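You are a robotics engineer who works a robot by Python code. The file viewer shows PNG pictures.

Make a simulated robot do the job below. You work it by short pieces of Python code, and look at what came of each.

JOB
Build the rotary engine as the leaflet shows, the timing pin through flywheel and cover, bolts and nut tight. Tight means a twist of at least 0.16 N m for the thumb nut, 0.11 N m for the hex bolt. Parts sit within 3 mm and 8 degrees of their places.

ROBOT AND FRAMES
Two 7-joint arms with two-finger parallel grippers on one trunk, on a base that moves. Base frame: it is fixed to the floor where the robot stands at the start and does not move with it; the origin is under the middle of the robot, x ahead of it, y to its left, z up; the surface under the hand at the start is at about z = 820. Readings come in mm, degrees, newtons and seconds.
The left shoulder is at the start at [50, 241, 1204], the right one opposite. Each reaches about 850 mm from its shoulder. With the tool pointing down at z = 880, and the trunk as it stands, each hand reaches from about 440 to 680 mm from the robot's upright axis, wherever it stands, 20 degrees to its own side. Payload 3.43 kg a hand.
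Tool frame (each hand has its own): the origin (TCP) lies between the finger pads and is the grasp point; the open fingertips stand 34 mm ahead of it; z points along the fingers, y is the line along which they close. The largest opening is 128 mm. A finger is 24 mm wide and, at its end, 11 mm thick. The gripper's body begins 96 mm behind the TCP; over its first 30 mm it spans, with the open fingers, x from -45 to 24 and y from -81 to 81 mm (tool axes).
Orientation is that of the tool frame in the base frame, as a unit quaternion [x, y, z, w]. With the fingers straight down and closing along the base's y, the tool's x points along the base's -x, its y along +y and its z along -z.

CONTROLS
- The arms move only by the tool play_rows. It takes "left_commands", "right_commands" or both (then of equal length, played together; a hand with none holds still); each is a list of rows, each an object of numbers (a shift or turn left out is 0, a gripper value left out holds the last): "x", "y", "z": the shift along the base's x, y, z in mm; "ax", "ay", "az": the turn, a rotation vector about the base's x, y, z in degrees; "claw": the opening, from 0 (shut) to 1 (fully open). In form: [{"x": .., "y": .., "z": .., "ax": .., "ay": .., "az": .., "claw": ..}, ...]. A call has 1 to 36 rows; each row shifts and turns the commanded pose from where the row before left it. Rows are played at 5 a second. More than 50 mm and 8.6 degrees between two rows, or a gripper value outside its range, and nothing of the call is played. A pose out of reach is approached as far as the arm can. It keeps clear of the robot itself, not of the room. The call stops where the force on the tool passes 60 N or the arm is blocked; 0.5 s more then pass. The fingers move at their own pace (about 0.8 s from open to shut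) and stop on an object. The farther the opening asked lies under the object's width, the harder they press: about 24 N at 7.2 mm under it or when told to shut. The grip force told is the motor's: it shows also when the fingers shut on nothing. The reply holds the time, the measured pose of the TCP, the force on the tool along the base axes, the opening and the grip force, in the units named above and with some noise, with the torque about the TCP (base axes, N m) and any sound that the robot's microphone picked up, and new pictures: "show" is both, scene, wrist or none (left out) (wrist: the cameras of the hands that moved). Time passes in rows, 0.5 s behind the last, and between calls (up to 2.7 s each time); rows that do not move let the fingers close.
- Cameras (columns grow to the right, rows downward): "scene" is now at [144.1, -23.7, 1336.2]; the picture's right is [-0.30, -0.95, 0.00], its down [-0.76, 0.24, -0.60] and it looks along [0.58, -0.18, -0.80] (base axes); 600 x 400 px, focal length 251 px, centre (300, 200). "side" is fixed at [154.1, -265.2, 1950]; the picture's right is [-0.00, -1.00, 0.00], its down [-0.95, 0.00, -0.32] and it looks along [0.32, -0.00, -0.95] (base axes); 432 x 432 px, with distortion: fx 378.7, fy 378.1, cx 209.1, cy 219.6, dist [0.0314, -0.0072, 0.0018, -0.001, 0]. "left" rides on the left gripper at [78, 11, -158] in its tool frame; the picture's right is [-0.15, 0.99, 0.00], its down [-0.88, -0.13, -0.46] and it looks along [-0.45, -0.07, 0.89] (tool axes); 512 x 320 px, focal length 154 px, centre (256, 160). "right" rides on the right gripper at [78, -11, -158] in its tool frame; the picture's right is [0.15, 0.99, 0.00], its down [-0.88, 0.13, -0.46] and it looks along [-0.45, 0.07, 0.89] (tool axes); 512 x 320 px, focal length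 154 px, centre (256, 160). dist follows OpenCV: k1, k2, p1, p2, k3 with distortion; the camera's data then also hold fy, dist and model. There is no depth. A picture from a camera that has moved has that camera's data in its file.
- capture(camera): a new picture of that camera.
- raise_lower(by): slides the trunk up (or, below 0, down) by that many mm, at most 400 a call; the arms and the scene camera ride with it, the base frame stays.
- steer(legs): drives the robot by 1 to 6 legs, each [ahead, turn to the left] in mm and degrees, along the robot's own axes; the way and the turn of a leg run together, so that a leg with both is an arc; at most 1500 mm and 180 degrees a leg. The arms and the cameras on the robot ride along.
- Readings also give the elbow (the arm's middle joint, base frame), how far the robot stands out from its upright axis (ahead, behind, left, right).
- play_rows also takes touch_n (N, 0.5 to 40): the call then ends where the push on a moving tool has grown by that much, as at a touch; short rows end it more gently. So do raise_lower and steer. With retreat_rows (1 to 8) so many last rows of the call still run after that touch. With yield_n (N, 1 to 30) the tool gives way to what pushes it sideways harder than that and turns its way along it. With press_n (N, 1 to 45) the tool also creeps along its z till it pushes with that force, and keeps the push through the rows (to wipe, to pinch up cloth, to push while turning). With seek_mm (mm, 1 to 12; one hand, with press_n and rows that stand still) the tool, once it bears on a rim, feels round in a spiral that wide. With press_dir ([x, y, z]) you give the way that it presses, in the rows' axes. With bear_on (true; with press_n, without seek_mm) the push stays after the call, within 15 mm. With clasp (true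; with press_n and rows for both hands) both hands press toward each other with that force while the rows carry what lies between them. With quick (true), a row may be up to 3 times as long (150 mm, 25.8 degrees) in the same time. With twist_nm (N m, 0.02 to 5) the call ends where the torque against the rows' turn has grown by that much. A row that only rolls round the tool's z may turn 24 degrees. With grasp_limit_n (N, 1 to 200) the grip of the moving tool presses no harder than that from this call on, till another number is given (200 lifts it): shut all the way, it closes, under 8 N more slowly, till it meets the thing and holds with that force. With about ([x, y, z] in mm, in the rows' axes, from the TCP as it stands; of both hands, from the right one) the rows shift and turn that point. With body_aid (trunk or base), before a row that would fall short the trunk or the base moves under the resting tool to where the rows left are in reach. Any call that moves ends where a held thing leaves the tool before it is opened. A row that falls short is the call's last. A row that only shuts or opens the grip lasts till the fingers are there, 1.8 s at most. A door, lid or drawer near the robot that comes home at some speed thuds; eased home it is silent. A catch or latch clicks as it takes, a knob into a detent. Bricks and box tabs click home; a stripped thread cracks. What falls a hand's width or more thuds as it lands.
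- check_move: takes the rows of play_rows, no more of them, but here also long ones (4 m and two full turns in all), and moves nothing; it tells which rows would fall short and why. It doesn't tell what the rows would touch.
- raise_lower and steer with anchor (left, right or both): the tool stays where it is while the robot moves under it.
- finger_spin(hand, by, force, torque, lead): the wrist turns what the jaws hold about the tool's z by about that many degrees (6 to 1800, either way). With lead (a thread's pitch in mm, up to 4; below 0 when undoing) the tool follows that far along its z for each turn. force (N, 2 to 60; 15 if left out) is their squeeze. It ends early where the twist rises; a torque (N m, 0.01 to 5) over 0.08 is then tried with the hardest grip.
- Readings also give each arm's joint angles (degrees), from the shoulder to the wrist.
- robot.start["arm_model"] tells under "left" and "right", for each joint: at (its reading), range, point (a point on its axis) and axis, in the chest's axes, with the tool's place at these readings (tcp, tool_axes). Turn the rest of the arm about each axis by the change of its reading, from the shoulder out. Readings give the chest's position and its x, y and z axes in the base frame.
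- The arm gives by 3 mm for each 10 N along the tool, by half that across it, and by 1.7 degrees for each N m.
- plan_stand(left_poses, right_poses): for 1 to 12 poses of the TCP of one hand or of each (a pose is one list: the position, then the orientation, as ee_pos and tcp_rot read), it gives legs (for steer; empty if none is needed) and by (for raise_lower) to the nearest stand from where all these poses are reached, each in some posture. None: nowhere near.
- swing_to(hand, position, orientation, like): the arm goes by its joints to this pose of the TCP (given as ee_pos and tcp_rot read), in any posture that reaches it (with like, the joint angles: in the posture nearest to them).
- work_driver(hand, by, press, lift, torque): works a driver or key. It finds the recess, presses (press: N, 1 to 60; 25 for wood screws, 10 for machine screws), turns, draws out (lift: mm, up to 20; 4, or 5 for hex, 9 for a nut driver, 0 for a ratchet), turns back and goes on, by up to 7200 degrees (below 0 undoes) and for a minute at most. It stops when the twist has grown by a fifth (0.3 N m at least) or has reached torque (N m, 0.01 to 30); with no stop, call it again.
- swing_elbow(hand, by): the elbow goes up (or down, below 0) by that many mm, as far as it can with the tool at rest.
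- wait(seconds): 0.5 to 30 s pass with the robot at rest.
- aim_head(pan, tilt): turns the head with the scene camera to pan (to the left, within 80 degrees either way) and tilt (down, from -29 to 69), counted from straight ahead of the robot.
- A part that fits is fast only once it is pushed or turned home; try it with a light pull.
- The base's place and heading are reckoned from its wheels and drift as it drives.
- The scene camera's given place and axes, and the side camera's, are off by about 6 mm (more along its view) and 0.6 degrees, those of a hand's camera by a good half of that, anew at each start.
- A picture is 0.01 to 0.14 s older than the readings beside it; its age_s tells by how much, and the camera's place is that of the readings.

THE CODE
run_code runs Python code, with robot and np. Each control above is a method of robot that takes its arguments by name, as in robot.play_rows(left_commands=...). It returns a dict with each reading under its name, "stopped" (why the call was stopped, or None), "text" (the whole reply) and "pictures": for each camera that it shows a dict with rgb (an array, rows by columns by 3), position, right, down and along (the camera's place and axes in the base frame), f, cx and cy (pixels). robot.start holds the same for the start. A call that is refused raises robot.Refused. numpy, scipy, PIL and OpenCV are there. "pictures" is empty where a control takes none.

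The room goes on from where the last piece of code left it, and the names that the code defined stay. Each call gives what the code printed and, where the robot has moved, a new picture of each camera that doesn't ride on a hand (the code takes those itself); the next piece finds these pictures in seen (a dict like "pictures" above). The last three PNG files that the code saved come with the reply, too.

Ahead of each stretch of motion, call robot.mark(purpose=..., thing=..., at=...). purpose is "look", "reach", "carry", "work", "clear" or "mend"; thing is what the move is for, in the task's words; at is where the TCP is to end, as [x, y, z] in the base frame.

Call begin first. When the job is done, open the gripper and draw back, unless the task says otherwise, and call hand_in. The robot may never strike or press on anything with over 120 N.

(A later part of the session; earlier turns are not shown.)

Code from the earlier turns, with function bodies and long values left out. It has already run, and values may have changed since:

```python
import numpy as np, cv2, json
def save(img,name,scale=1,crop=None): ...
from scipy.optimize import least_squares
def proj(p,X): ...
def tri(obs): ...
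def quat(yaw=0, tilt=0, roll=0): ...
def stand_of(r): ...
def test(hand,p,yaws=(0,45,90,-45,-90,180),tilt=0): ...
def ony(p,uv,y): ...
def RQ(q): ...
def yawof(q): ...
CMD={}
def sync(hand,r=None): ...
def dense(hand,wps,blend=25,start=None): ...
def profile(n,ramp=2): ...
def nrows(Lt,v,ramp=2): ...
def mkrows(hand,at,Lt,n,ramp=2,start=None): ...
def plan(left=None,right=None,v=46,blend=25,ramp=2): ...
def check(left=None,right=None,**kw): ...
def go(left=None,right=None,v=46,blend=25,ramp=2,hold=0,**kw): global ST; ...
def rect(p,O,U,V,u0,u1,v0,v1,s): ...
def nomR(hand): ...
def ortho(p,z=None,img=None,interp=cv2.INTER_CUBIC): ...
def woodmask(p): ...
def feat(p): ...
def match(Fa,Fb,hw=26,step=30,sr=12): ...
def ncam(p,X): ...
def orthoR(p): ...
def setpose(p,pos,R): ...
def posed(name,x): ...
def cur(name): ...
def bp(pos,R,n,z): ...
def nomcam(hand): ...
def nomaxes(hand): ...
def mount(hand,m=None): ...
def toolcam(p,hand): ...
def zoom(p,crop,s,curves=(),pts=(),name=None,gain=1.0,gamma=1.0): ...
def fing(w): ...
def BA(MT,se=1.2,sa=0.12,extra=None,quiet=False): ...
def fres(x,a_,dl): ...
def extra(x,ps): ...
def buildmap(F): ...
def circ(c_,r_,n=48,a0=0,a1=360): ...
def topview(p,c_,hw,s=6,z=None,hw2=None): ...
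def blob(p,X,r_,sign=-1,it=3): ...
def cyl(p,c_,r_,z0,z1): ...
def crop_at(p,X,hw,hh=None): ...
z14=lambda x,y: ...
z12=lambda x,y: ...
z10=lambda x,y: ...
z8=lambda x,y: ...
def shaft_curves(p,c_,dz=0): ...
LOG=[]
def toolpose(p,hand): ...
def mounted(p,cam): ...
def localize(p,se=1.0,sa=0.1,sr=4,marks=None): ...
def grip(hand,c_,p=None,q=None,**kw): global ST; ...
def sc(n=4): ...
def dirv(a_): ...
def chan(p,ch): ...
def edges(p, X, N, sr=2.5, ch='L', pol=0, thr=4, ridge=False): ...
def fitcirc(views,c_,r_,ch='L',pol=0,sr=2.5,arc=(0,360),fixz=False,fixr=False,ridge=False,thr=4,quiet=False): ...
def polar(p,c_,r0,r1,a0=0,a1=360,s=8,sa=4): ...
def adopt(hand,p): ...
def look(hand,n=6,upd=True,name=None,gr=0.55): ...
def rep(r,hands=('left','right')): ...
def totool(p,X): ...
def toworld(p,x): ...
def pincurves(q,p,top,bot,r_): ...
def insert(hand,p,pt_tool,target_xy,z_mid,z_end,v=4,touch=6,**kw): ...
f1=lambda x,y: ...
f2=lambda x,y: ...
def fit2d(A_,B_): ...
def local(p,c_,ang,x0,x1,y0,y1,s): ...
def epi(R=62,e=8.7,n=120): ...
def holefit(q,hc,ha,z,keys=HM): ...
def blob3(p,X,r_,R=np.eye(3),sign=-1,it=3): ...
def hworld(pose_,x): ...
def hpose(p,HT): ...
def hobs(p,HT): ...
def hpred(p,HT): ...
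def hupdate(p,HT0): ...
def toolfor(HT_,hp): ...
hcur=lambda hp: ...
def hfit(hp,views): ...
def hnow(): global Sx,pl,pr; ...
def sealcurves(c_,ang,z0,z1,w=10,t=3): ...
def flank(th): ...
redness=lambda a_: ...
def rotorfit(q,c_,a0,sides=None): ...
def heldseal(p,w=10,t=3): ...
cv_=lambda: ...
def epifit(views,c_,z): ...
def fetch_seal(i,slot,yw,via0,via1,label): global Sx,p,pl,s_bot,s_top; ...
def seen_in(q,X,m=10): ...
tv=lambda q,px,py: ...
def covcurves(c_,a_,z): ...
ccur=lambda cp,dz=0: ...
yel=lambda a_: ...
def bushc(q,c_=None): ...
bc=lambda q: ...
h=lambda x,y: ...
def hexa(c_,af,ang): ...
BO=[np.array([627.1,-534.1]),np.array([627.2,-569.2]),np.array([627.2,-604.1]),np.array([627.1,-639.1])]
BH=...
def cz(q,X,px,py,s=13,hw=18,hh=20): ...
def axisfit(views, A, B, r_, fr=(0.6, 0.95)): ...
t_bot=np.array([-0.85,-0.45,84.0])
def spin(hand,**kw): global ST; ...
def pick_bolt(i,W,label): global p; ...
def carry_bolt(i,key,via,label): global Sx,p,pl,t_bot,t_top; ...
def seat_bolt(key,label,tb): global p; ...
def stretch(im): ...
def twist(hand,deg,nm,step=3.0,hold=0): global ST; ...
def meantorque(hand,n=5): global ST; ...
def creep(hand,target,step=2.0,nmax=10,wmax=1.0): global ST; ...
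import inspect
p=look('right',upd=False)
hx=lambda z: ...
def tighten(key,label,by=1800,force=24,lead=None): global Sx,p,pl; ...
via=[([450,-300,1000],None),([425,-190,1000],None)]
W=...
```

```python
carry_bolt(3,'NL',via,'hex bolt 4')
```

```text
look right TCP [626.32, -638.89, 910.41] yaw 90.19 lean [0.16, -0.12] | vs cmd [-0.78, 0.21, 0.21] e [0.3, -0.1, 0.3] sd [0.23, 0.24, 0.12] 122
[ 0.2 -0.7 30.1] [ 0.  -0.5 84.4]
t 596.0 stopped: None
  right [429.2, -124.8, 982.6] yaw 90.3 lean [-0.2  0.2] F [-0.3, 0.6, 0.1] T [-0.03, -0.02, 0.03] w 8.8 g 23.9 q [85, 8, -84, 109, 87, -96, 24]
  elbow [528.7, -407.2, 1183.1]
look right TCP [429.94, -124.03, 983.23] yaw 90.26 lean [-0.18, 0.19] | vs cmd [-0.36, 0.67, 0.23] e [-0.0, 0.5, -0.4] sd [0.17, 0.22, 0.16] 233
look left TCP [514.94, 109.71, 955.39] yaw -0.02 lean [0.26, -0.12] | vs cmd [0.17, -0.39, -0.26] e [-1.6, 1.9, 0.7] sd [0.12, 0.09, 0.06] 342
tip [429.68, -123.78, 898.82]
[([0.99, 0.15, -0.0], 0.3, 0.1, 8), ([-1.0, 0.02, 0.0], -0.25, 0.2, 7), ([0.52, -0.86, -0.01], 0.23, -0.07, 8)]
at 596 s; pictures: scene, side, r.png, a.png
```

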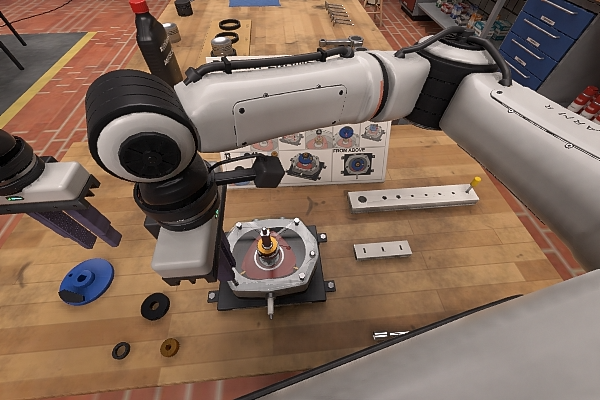

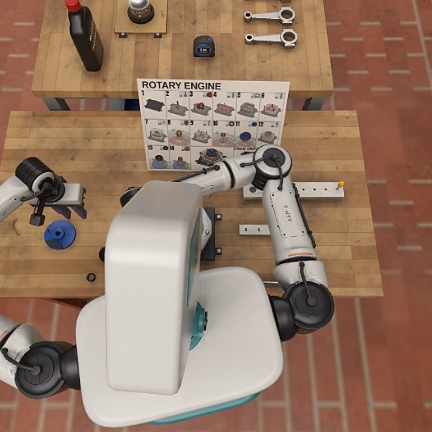

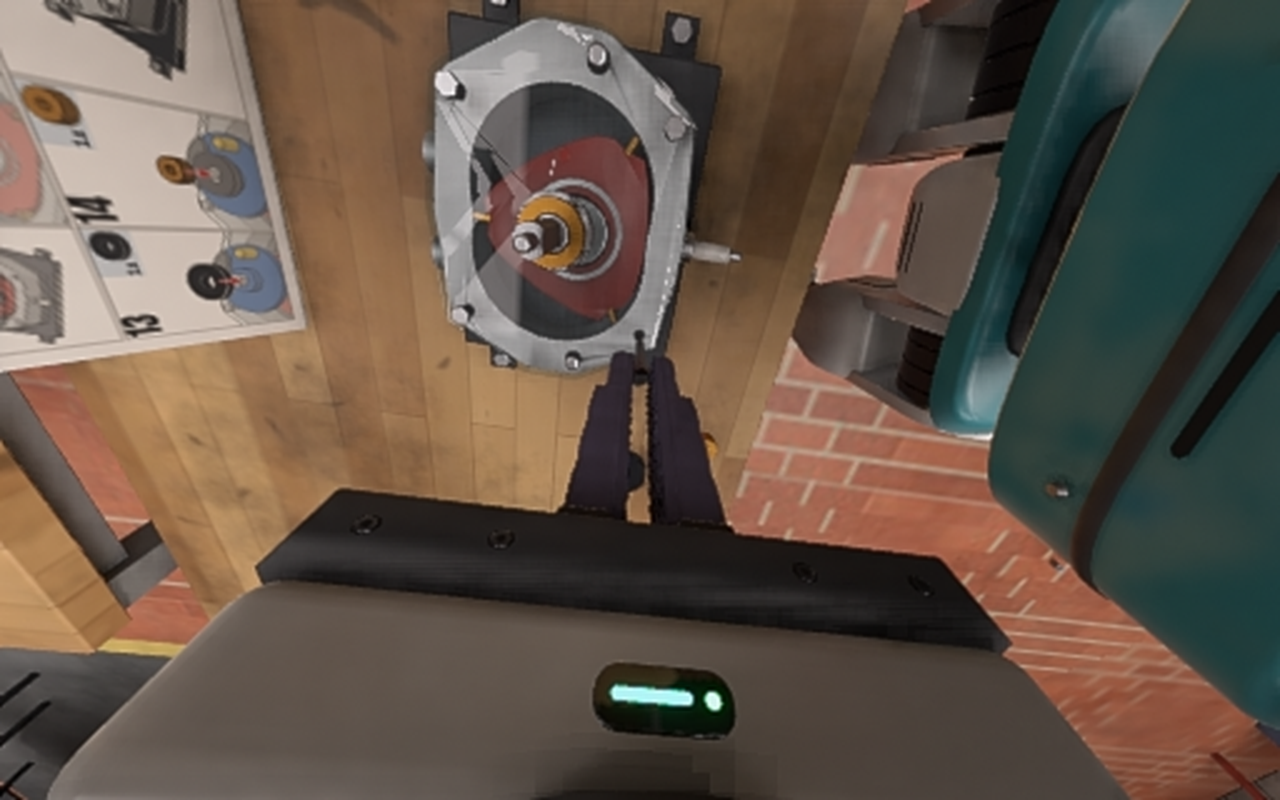

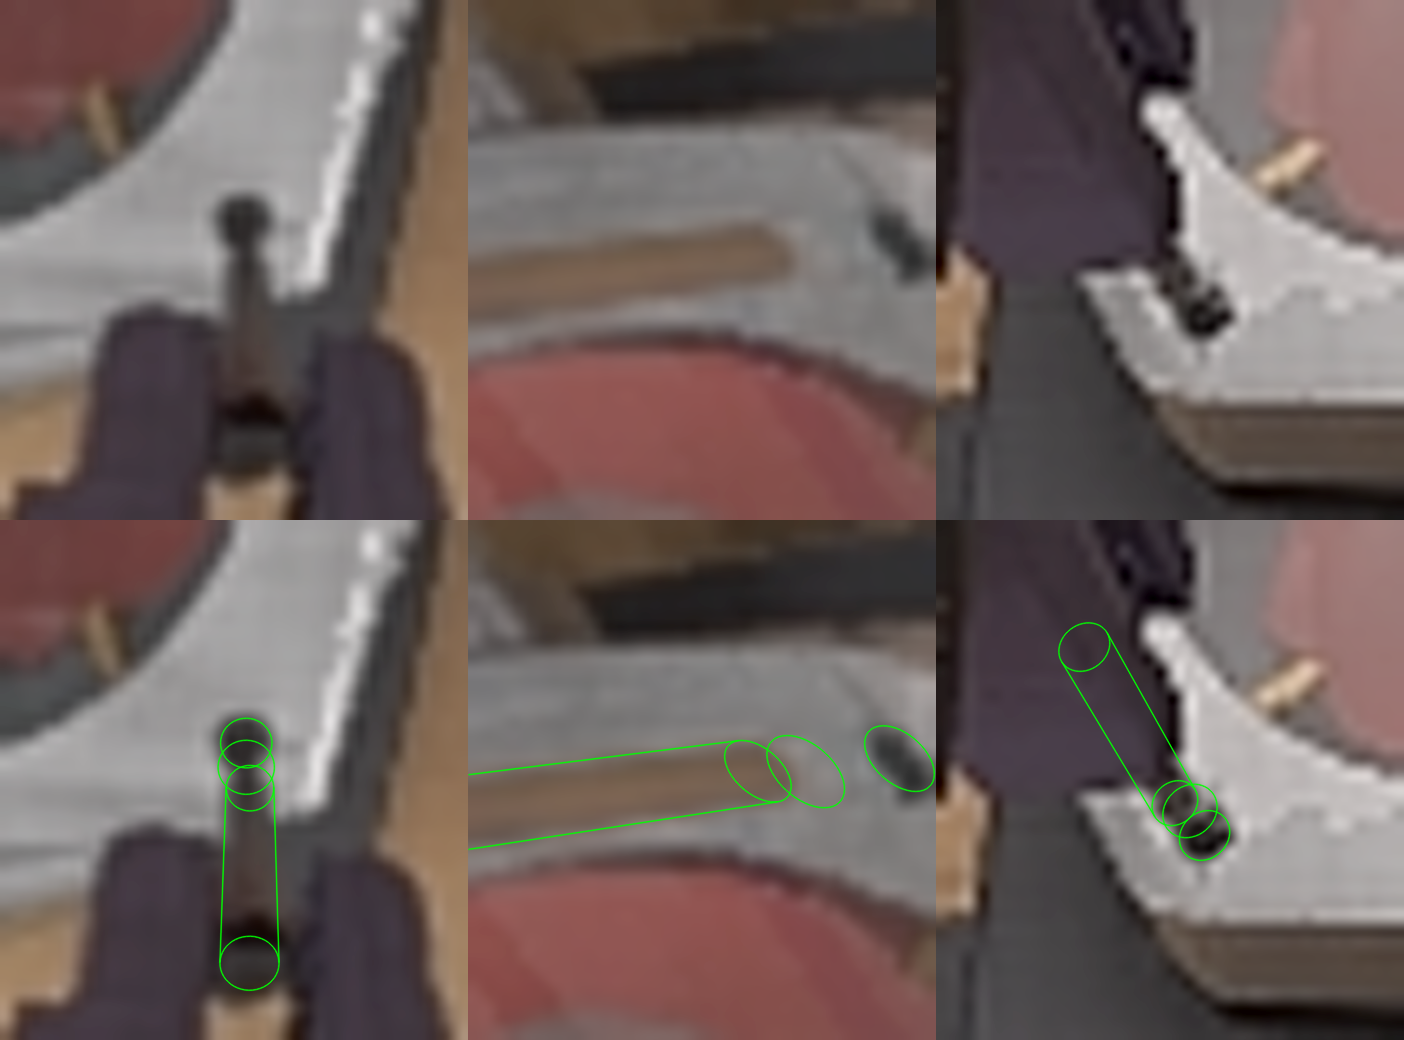

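```python
tb=totool(p,toworld(p,t_bot)+[0.25,0,0])
hz=seat_bolt('NL','hex bolt 4',tb); print(hz)
```

```text
shift [0.37, -0.92]
t 599.3 stopped: stopped in row 14 (right hand): the force on the tool changed by as much as was asked; the commanded pose now lies on the row's line, as far along as the tool got
  right [430.7, -125.1, 934.4] yaw 90.3 lean [-0.2  0.2] F [0.3, 0.3, 0.6] T [0.02, 0.02, 0.05] w 8.8 g 24.3 q [80, 8, -89, 109, 81, -93, 23]
look right TCP [430.46, -124.58, 934.34] yaw 90.27 lean [-0.15, 0.22] | vs cmd [-0.24, 0.52, -0.06] e [-0.1, 0.6, 0.1] sd [0.14, 0.18, 0.13] 212
head [430.38, -124.62, 904.23]
904.2311242520288
at 599 s; pictures: scene, side
```

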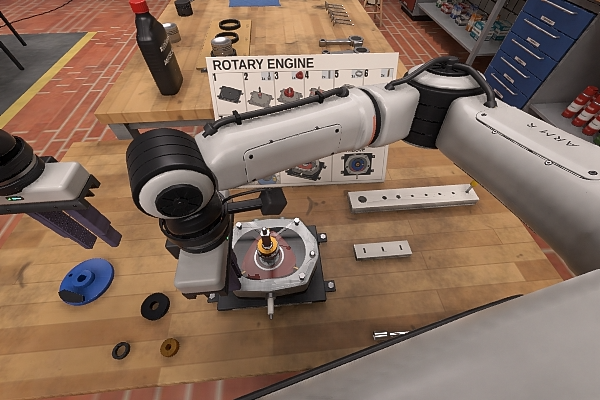

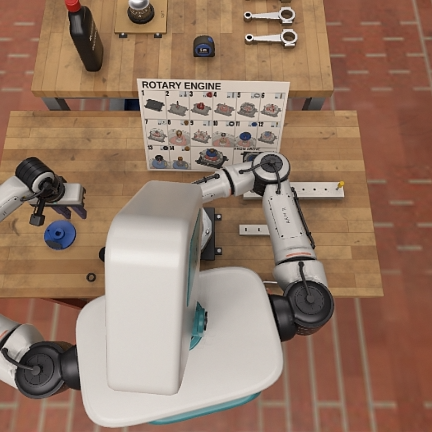

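```python
r=tighten('NL','hex bolt 4',lead=0.6)
```

```text
lead 0.6
t 663.7 stopped: None
  right [429.6, -126.3, 929.9] yaw -40.9 lean [-0.1  0.8] F [-0.2, 0.3, -1.4] T [0.0, 0.0, -0.03] w 15.9 g 0.1 q [57, 4, -69, 110, 62, -115, 146]
  * fingers rolled : 1210.0
  * strokes : 8
  elbow [483.0, -401.4, 1045.6] | tail: fingers rolled: 1210.0 ; strokes: 8
look right TCP [430.13, -125.28, 930.74] yaw -40.92 lean [-0.11, 0.76] | vs cmd [0.53, 1.02, 0.84] e [0.4, 1.6, 0.2] sd [0.06, 0.09, 0.1] 357
look left TCP [514.88, 109.73, 955.3] yaw -0.02 lean [0.26, -0.11] | vs cmd [0.12, -0.37, -0.35] e [-1.6, 1.9, 0.6] sd [0.12, 0.1, 0.06] 339
at 664 s; pictures: scene, side, a.png
```

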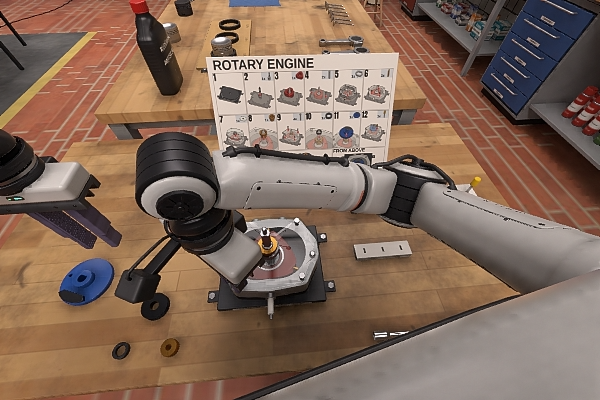

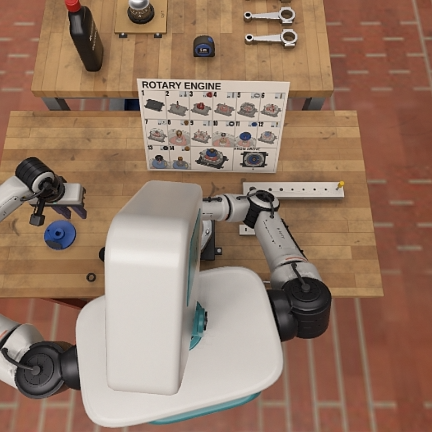

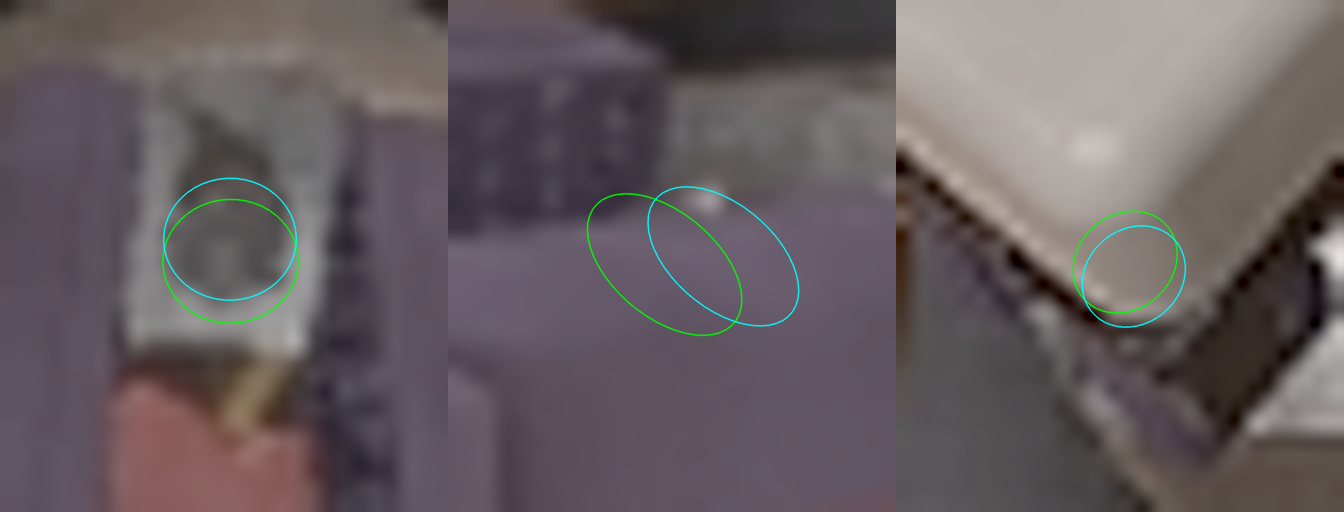

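```python
adopt('right',p)
r=go(right=[([*BH['NL'],931.3],quat(-41),None)],v=10,ramp=1)
r=tighten('NL','hex bolt 4',by=1000,lead=0.1)
```

```text
t 664.3 stopped: None
  right [431.1, -127.1, 931.4] yaw -41.0 lean [-0.  -0.1] F [0.1, 0.4, 0.0] T [-0.02, 0.0, -0.01] w 15.9 g 0.0 q [59, 4, -70, 109, 63, -114, 147]
lead 0.1
t 723.6 stopped: the twist at the wrist rose to the torque asked for
  right [430.8, -126.7, 931.1] yaw -52.8 lean [-0.2 -0.1] F [0.2, -0.7, 0.9] T [0.01, 0.06, -0.03] w 16.2 g 0.1 q [57, 3, -68, 109, 62, -116, 158]
  * fingers rolled : 707.0
  * strokes : 7
  elbow [484.1, -395.5, 1045.2] | tail: fingers rolled: 707.0 ; strokes: 7 ; stopped: the twist at the wrist rose to the torque asked for
look right TCP [430.09, -124.63, 931.07] yaw -52.78 lean [-0.28, 0.01] | vs cmd [-0.71, 2.07, -0.03] e [-0.3, 2.0, 0.3] sd [0.07, 0.18, 0.11] 287
look left TCP [514.94, 109.75, 955.36] yaw -0.01 lean [0.24, -0.12] | vs cmd [0.17, -0.35, -0.3] e [-1.5, 1.8, 0.7] sd [0.12, 0.09, 0.06] 336
at 724 s; pictures: scene, side, a.png
```

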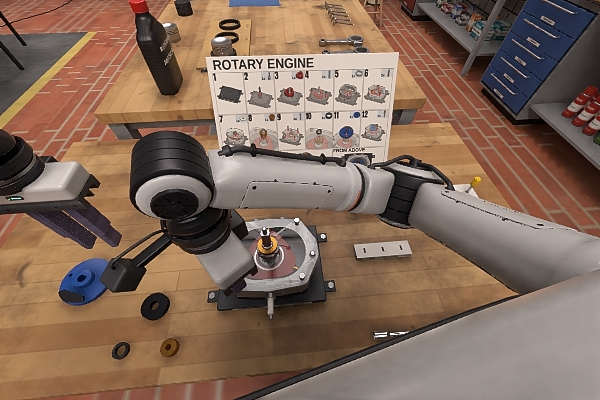

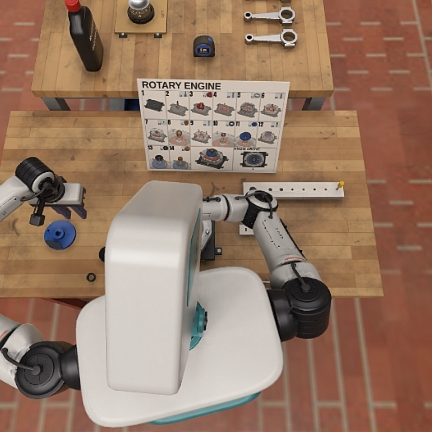

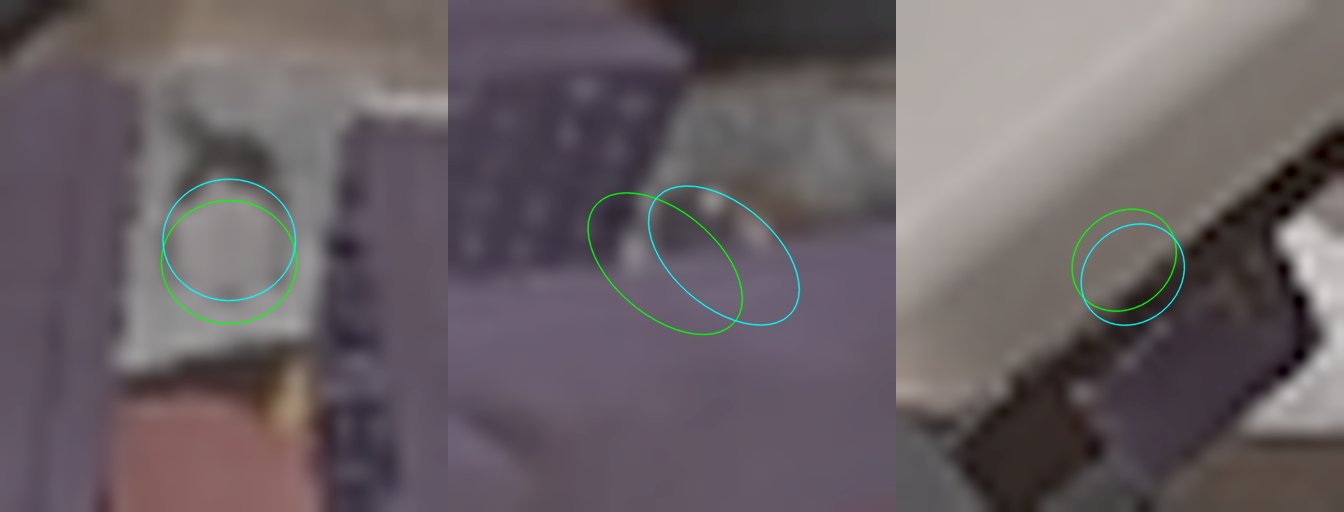

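```python
pR4=p
pl=look('left',n=10,upd=True,name='l.png'); Sx=sc(10); save(pR4['rgb'],'r.png',2.5)
```

```text
look left TCP [514.93, 109.75, 955.36] yaw -0.01 lean [0.25, -0.12] | vs cmd [0.17, -0.35, -0.29] e [-1.5, 1.8, 0.7] sd [0.12, 0.09, 0.06] 335
at 724 s; pictures: l.png, r.png
```

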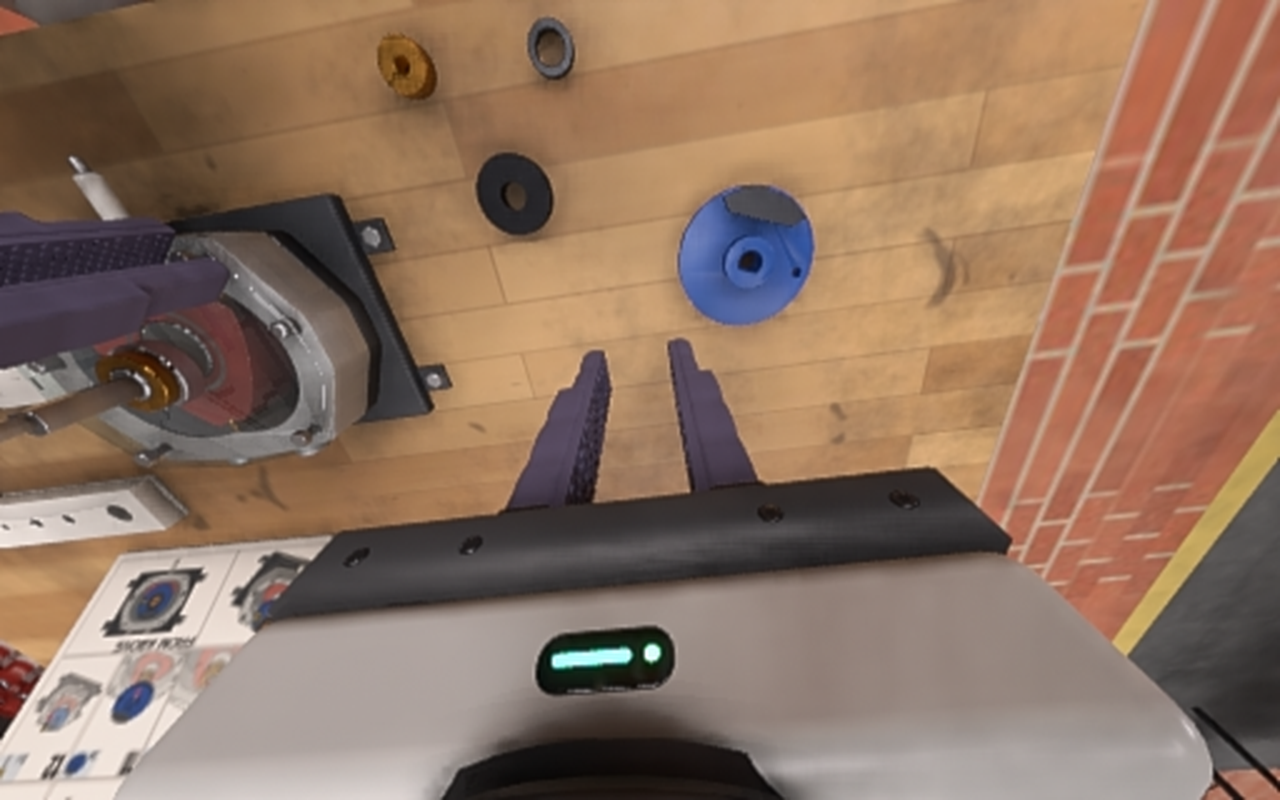

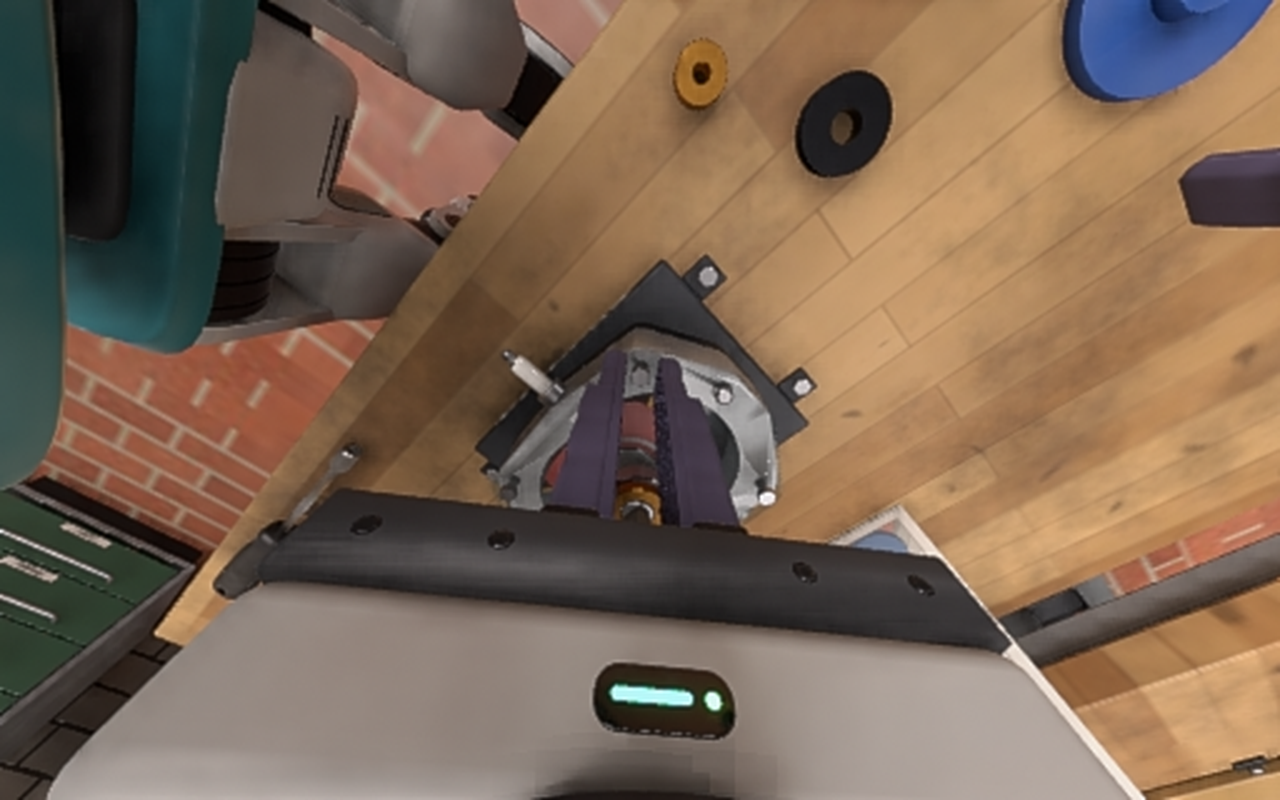

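```python
def vis(q,X,m=12):
    u=proj(q,X)[0]; h,w=q['rgb'].shape[:2]; return m<u[0]<w-m and m<u[1]<h-m and (np.array(X)-q['position'])@q['along']>0
parts={'ring':(353,83,822),'nut':(351,-2,826),'washer':(423,42,822),'fly':(485,190,828)}
seenp=[]
for i,L in enumerate(LOG):
    q=L['p']; key=tuple(np.round(q['position']/15).astype(int))
    if key in seenp: continue
    v_=[k for k,X in parts.items() if vis(q,X) and proj(q,X)[0][1]<185]
    if v_: seenp.append(key); print(i,L['hand'],np.round(q['position']).tolist(),v_)
print(len(LOG))
```

```text
0 left [545.0, 160.0, 1187.0] ['washer', 'fly']
20 left [582.0, 81.0, 1055.0] ['ring', 'fly']
22 left [581.0, 83.0, 1015.0] ['ring', 'fly']
23 left [581.0, 83.0, 1049.0] ['ring', 'fly']
24 left [411.0, -87.0, 1096.0] ['nut', 'washer', 'fly']
32 left [411.0, -86.0, 1046.0] ['washer', 'fly']
34 left [442.0, 73.0, 1117.0] ['nut', 'washer', 'fly']
37 right [453.0, -195.0, 1101.0] ['ring', 'nut', 'washer', 'fly']
39 right [454.0, -193.0, 1076.0] ['ring', 'nut', 'washer', 'fly']
46 left [441.0, 73.0, 1118.0] ['nut', 'washer', 'fly']
72 left [436.0, 123.0, 1114.0] ['ring', 'nut', 'washer', 'fly']
74 right [557.0, -206.0, 1143.0] ['nut']
87 right [359.0, -194.0, 1086.0] ['washer']
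92 right [359.0, -285.0, 1086.0] ['ring', 'nut']
93 right [345.0, -243.0, 1087.0] ['ring', 'nut', 'washer', 'fly']
102 right [625.0, -216.0, 1086.0] ['ring', 'washer']
106 right [443.0, -206.0, 1138.0] ['nut']
109 right [361.0, -83.0, 1087.0] ['nut', 'washer', 'fly']
111 right [372.0, -67.0, 1087.0] ['nut', 'washer']
114
at 724 s; pictures: none, as the robot has not moved
```

```python
V={'l':pl,'S':Sx,'r':pR4,'24':LOG[24]['p'],'39':LOG[39]['p'],'93':LOG[93]['p'],'109':LOG[109]['p'],'22':LOG[22]['p'],'32':LOG[32]['p'],'34':LOG[34]['p']}
def sheet(X,keys,hw,s,curves=lambda q:(),gamma=0.8):
    return np.hstack([zoom(V[k],crop_at(V[k],X,hw),s,curves(V[k]),gamma=gamma) for k in keys])
save(np.vstack([sheet(parts['ring'],['l','S','39','93','22'],16,10),sheet(parts['nut'],['l','S','r','24','109'],16,10),sheet(parts['washer'],['l','S','r','24','109'],32,5,gamma=0.5)]),'a.png')
save(np.hstack([zoom(V[k],crop_at(V[k],parts['fly'],36),9,gamma=0.8) for k in ['l','S']]),'b.png')
save(np.hstack([zoom(V[k],crop_at(V[k],parts['fly'],40),6,gamma=0.8) for k in ['34','24','22']]),'c.png')
```

```text
at 724 s; pictures: a.png, b.png, c.png
```

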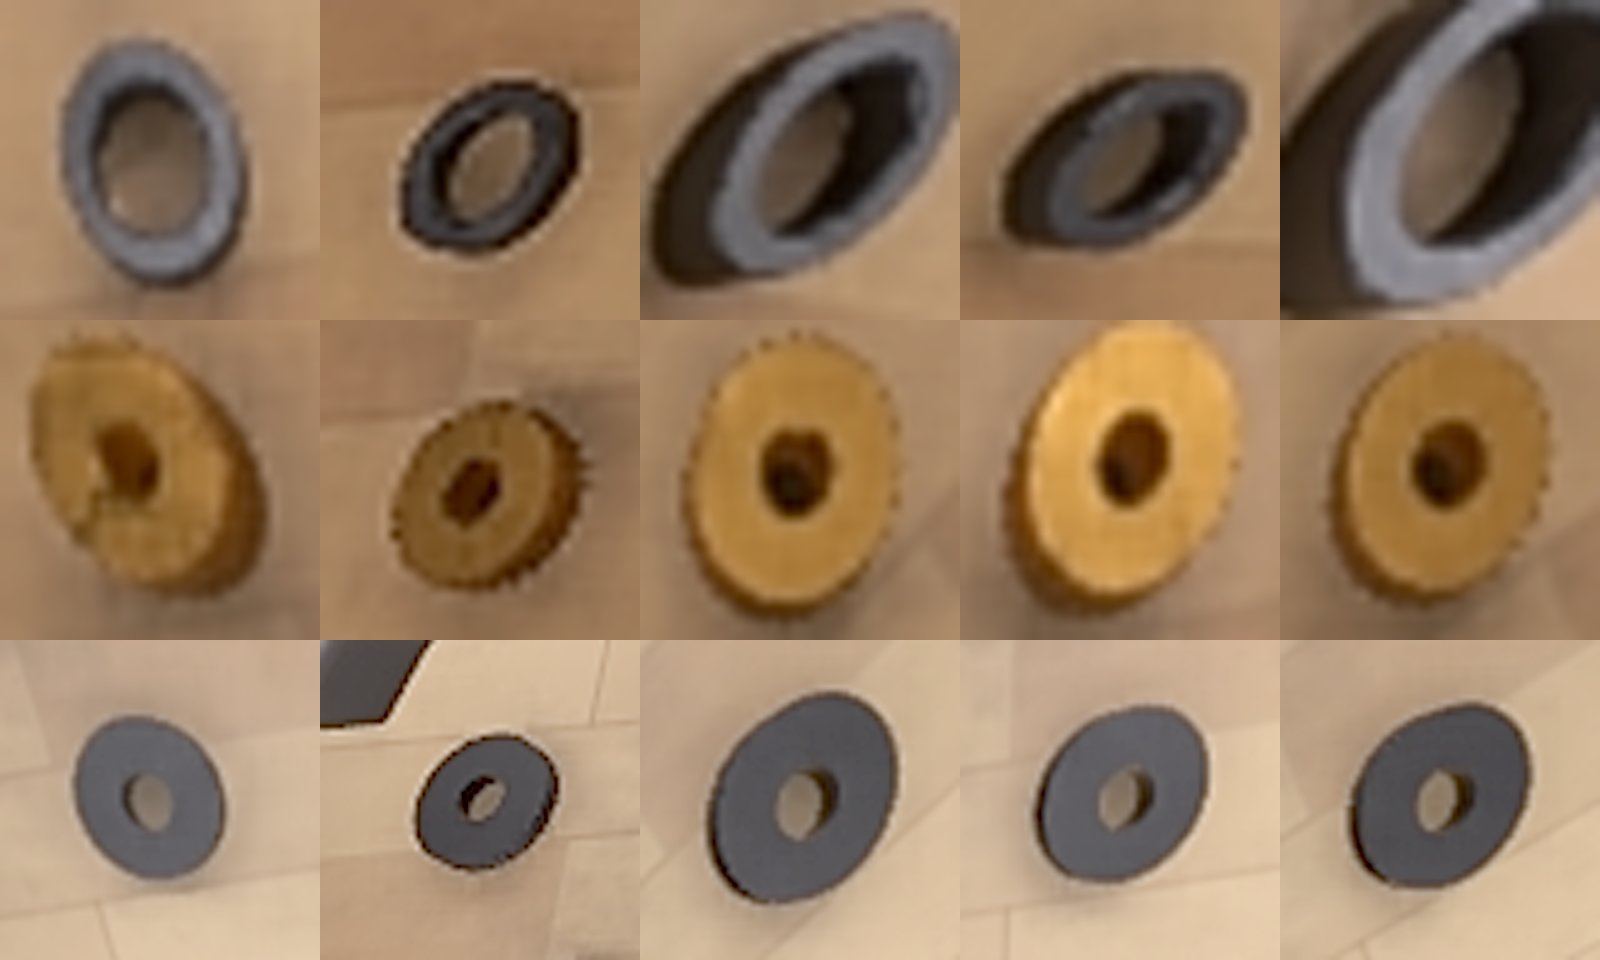

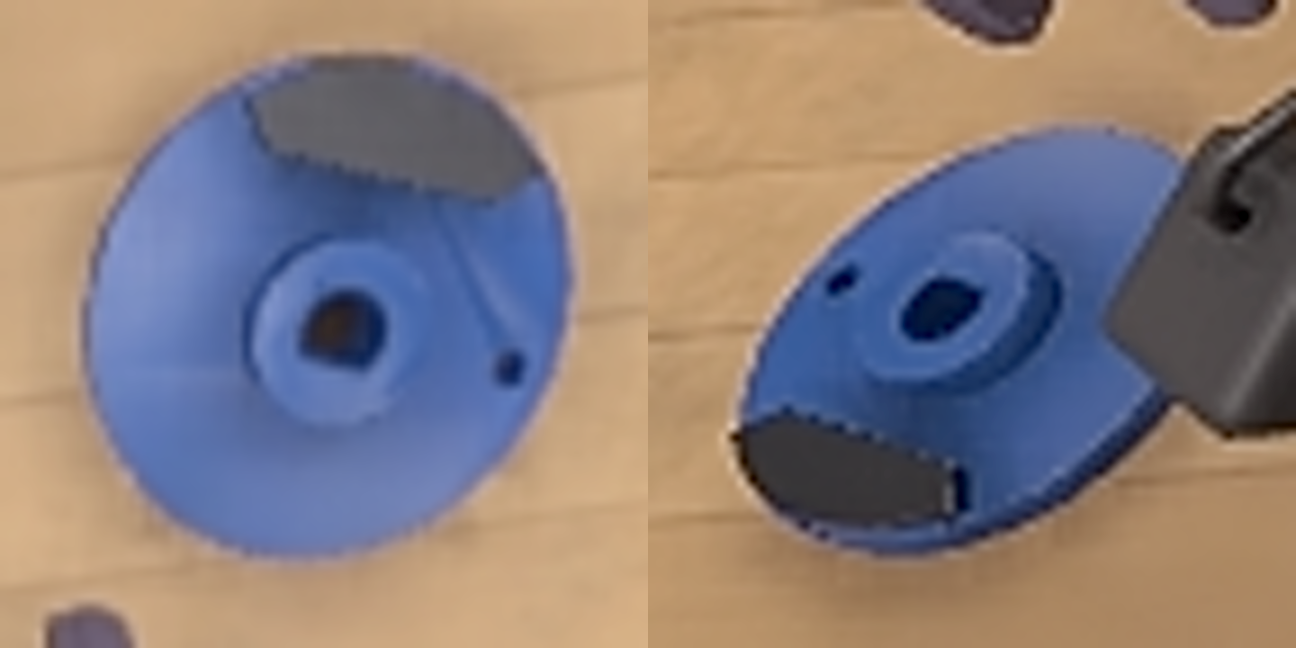

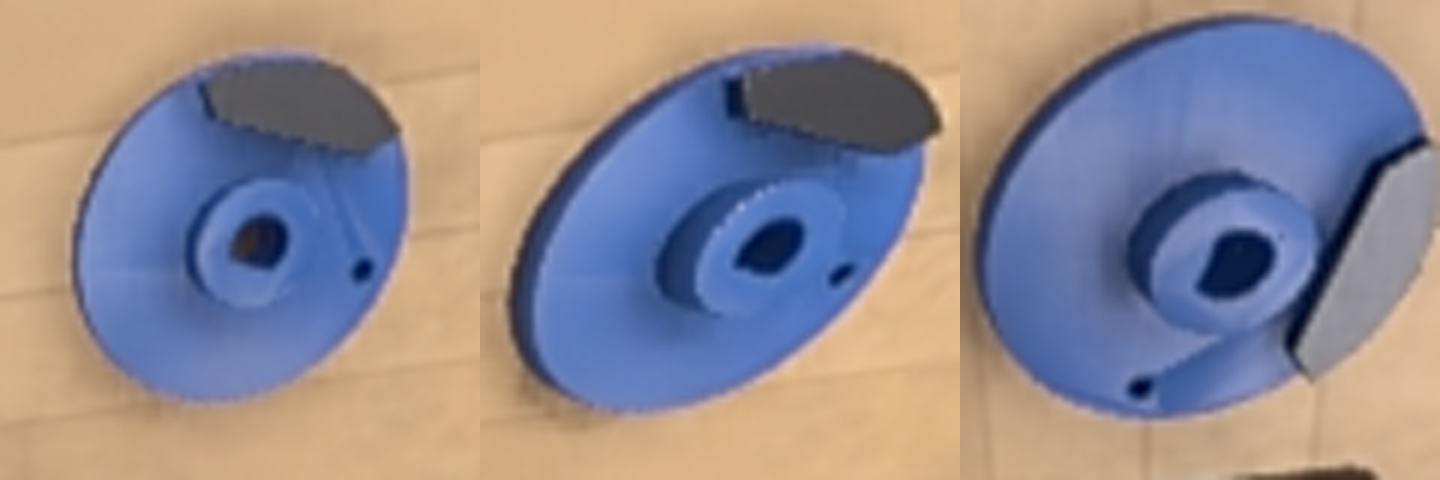

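```python
def fitsil(views,c_,r_,z0,z1,ch='L',pol=0,sr=2.5,inner=False,thr=4,fixz0=True,skip=None):
    # silhouette of an upright cylinder (or the see-through of a bore)
    v=np.array([c_[0],c_[1],r_,z0,z1],float)
    for it in range(4):
        obs=[]
        for q in views:
            t=np.radians(np.arange(0,360,5.)); N=np.stack([np.cos(t),np.sin(t),0*t],1)
            d=q['position'][:2]-v[:2]; d/=np.linalg.norm(d); cs=N[:,:2]@d
            keep=np.abs(cs)>0.15
            if skip is not None: keep&=~skip(np.degrees(t))
            low=(cs>0)^inner
            X=np.c_[v[:2]+v[2]*N[:,:2],np.where(low,v[3],v[4])][keep]; N=N[keep]; low=low[keep]
            o,st=edges(q,X,N,sr if it<2 else min(sr,1.5),ch,pol,thr,False); ok=st>0
            E=(X+o[:,None]*N)[ok]; res=np.linalg.norm(np.r_[v[:2],v[4]]-q['position'])/q['f']
            obs.append((np.array(q['position']),E-q['position'],np.sqrt(np.minimum(st[ok]/np.median(st[ok]),1.3))/res,low[ok]))
        def f(v):
            return np.r_[np.concatenate([w*(np.linalg.norm((o+D*((np.where(lo,v[3],v[4])-o[2])/D[:,2])[:,None])[:,:2]-v[:2],axis=1)-v[2]) for o,D,w,lo in obs]),100*fixz0*(v[3]-z0)]
        v=least_squares(f,v,loss='soft_l1',f_scale=0.2).x
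    print('sil x,y,r,z0,z1',np.round(v,2).tolist(),[len(o[1]) for o in obs],'rms %.2f'%np.sqrt(np.mean(f(v)**2)))
    return v
ZT=818.3
vr=[V[k] for k in ['l','S','39','93','22']]
a=fitsil(vr,(353,83),14,ZT,826,'L',0,3); 
vw=[V[k] for k in ['l','S','r','24','109']]
b=fitsil(vw,(423,42),25,ZT,824,'L',0,3); b2=fitsil(vw,b[:2],8,ZT,b[4],'L',0,2,inner=True)
a2=fitsil(vr,a[:2],9.7,ZT,a[4],'L',0,2,inner=True)
```

```text
sil x,y,r,z0,z1 [352.69, 81.7, 12.71, 818.3, 825.91] [57, 66, 66, 66, 53] rms 0.15
sil x,y,r,z0,z1 [422.31, 39.77, 23.71, 818.3, 830.23] [66, 66, 66, 66, 64] rms 0.10
sil x,y,r,z0,z1 [422.44, 39.78, 8.42, 818.3, 830.3] [62, 62, 64, 66, 63] rms 0.16
sil x,y,r,z0,z1 [352.75, 81.77, 8.91, 818.3, 826.12] [52, 66, 61, 38, 58] rms 0.21
at 724 s; pictures: none, as the robot has not moved
```

```python
vn=[V[k] for k in ['l','S','r','24','109']]
n1=fitcirc(vn,(351,-3,830),4.2,'L',1,3)
n2=fitsil(vn,n1[:2],14,ZT,n1[2],'Y',0,2.5) if "'Y'" in inspect.getsource(chan) else None
def cylc(c_,r_,z0,z1): return [circ([*c_[:2],z0],r_),circ([*c_[:2],z1],r_)]
RING=a; WASH=b
save(np.vstack([sheet(parts['ring'],['l','S','39','93','22'],16,10,lambda q:cylc(a,13,ZT,826.2)+cylc(a,8.6,ZT,826.2)),
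  sheet(parts['nut'],['l','S','r','24','109'],16,10,lambda q:cylc(n1,14,ZT,n1[2])+[circ(n1[:3],n1[3])]),
  sheet(parts['washer'],['l','S','r','24','109'],32,5,lambda q:cylc(b,24,ZT,830.3)+cylc(b,8.4,ZT,830.3),gamma=0.5)]),'a.png')
```

```text
circle [349.49, -3.05, 831.81, 4.73] n [60, 60, 60, 60, 60] rms px 0.15
at 724 s; pictures: a.png
```

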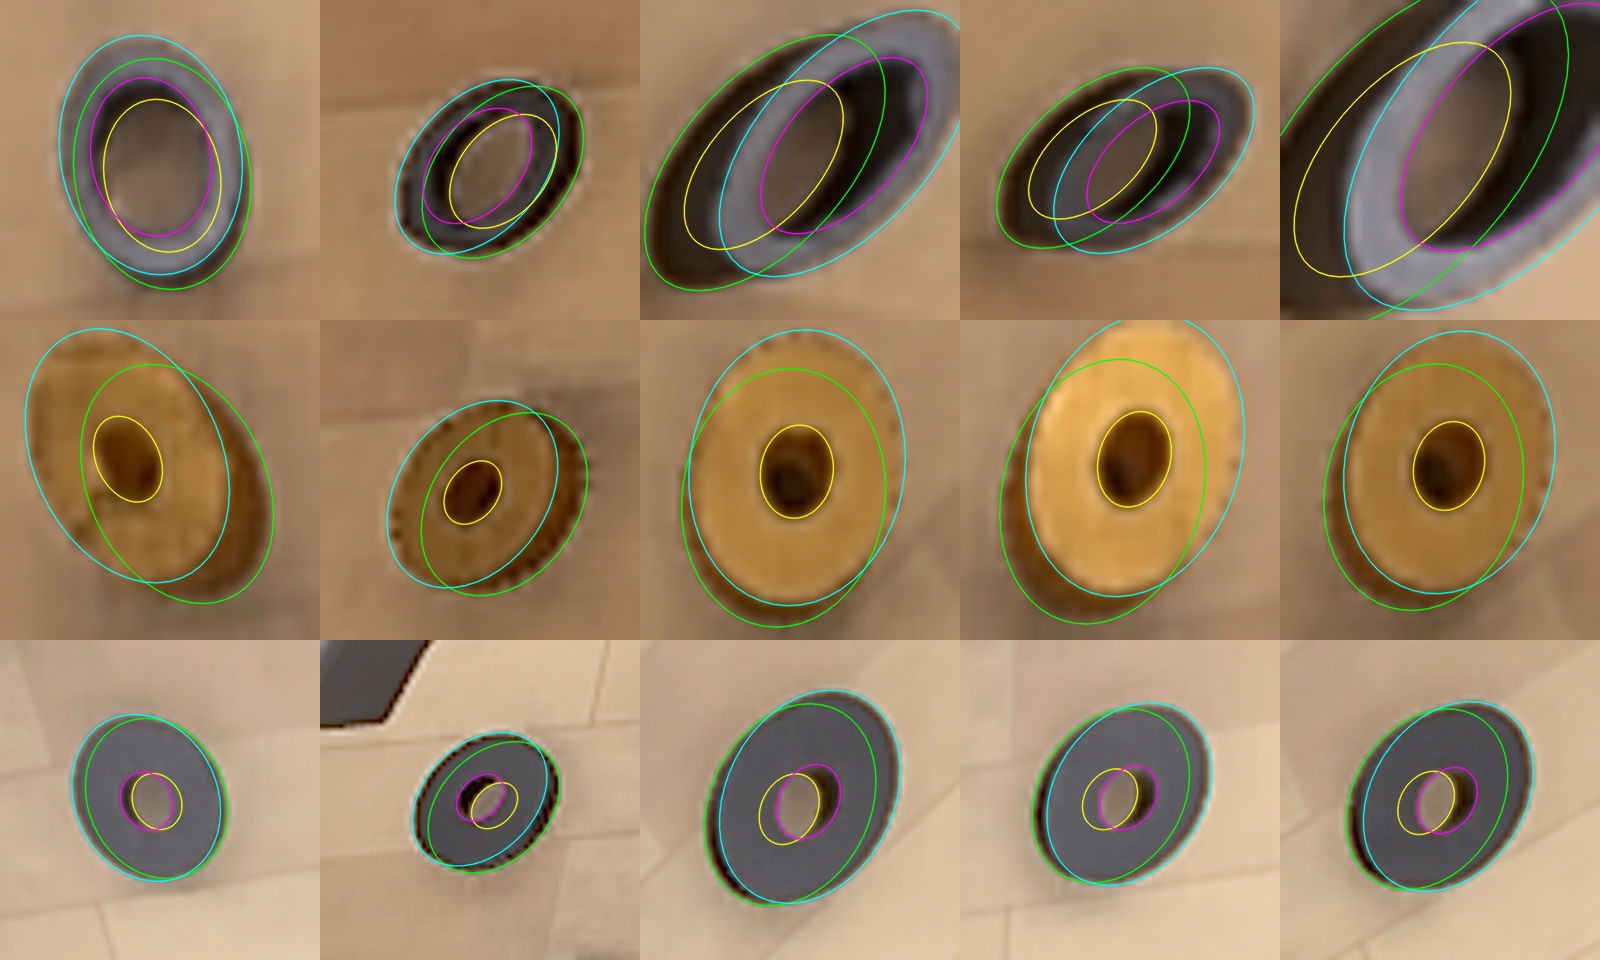

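```python
NUT=n1
vf=[V[k] for k in ['l','34','24','22','32']]
skipcw=lambda t:(np.abs((t-160+180)%360-180)<55)
f1=fitsil(vf,(485,190),48,ZT,828,'RB',1,4,skip=skipcw); f1=fitsil(vf,f1[:2],f1[2],ZT,f1[4],'RB',1,2,skip=skipcw)
save(np.hstack([topview(q,[*f1[:2],f1[4]],55,6) for q in (V['l'],V['34'])]),'a.png')
```

```text
sil x,y,r,z0,z1 [485.12, 189.7, 46.25, 818.3, 828.18] [47, 47, 47, 42, 45] rms 0.20
sil x,y,r,z0,z1 [485.13, 189.7, 46.25, 818.3, 828.19] [47, 47, 47, 42, 45] rms 0.20
at 724 s; pictures: a.png
```

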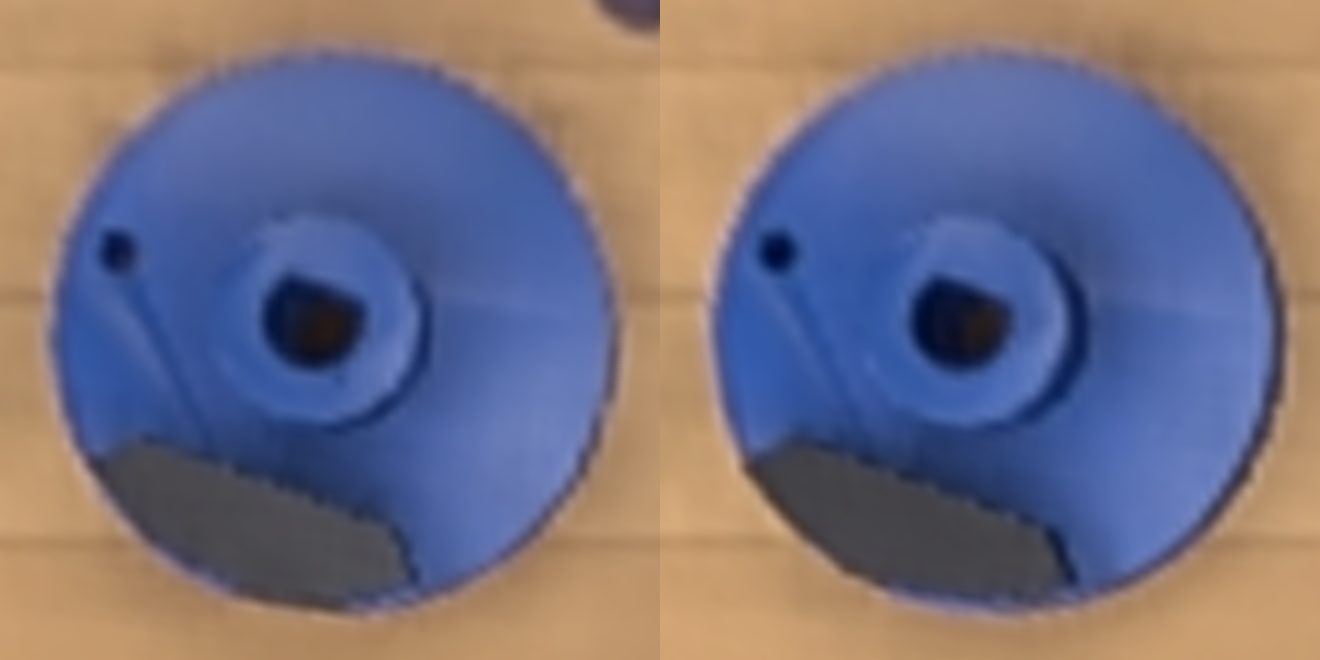

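```python
X0=np.array([485.13+(330-252)/6,189.7+(330-118)/6,828.2])
ob=[(q,blob(q,X0,3.2)) for q in vf]; PH,e=tri(ob); print(PH.round(2),e, 'r',np.hypot(*(PH[:2]-f1[:2])),'ang',np.degrees(np.arctan2(*(PH[:2]-f1[:2])[::-1])))
# D hole round part (opposite the flat)
h1=fitcirc(vf,(485.1,189.7,840),8.3,'L',1,2.5,arc=(40,280))
h2=fitcirc(vf,(*h1[:2],h1[2]),17,'L',-1,2,arc=[(-120,-60),(-120,-60),(-140,-60),(-90,-10),(-140,-60)])
zt=h1[2]
FANG=np.degrees(np.arctan2(*(PH[:2]-f1[:2])[::-1]))+90
def dshape(c_,z,ang,r_=8.3,fl=5.9):
    a0=np.degrees(np.arccos(fl/r_)); C_=circ([*c_[:2],z],r_,48,ang+180+a0,ang+540-a0); return np.vstack([C_,C_[:1]])
fc=lambda q:[circ([*f1[:2],828.2],46),circ([*f1[:2],zt],17),circ([*f1[:2],828.2],17),dshape(f1,zt,FANG),circ(PH,3.3)]
save(np.hstack([zoom(V[k],crop_at(V[k],parts['fly'],38),7,fc(V[k]),gamma=0.8) for k in ['l','24','22']]),'c.png')
```

```text
[498.  225.3 827.7] [[-0.0, -0.1], [-0.1, -0.1], [0.2, 0.1], [-0.1, 0.0], [-0.1, 0.1]] r 37.845377057514064 ang 70.0922806496086
circle [484.8, 189.36, 840.5, 8.04] n [60, 60, 60, 60, 60] rms px 0.10
circle [484.67, 189.78, 839.73, 16.9] n [60, 60, 60, 60, 60] rms px 0.12
at 724 s; pictures: c.png
```

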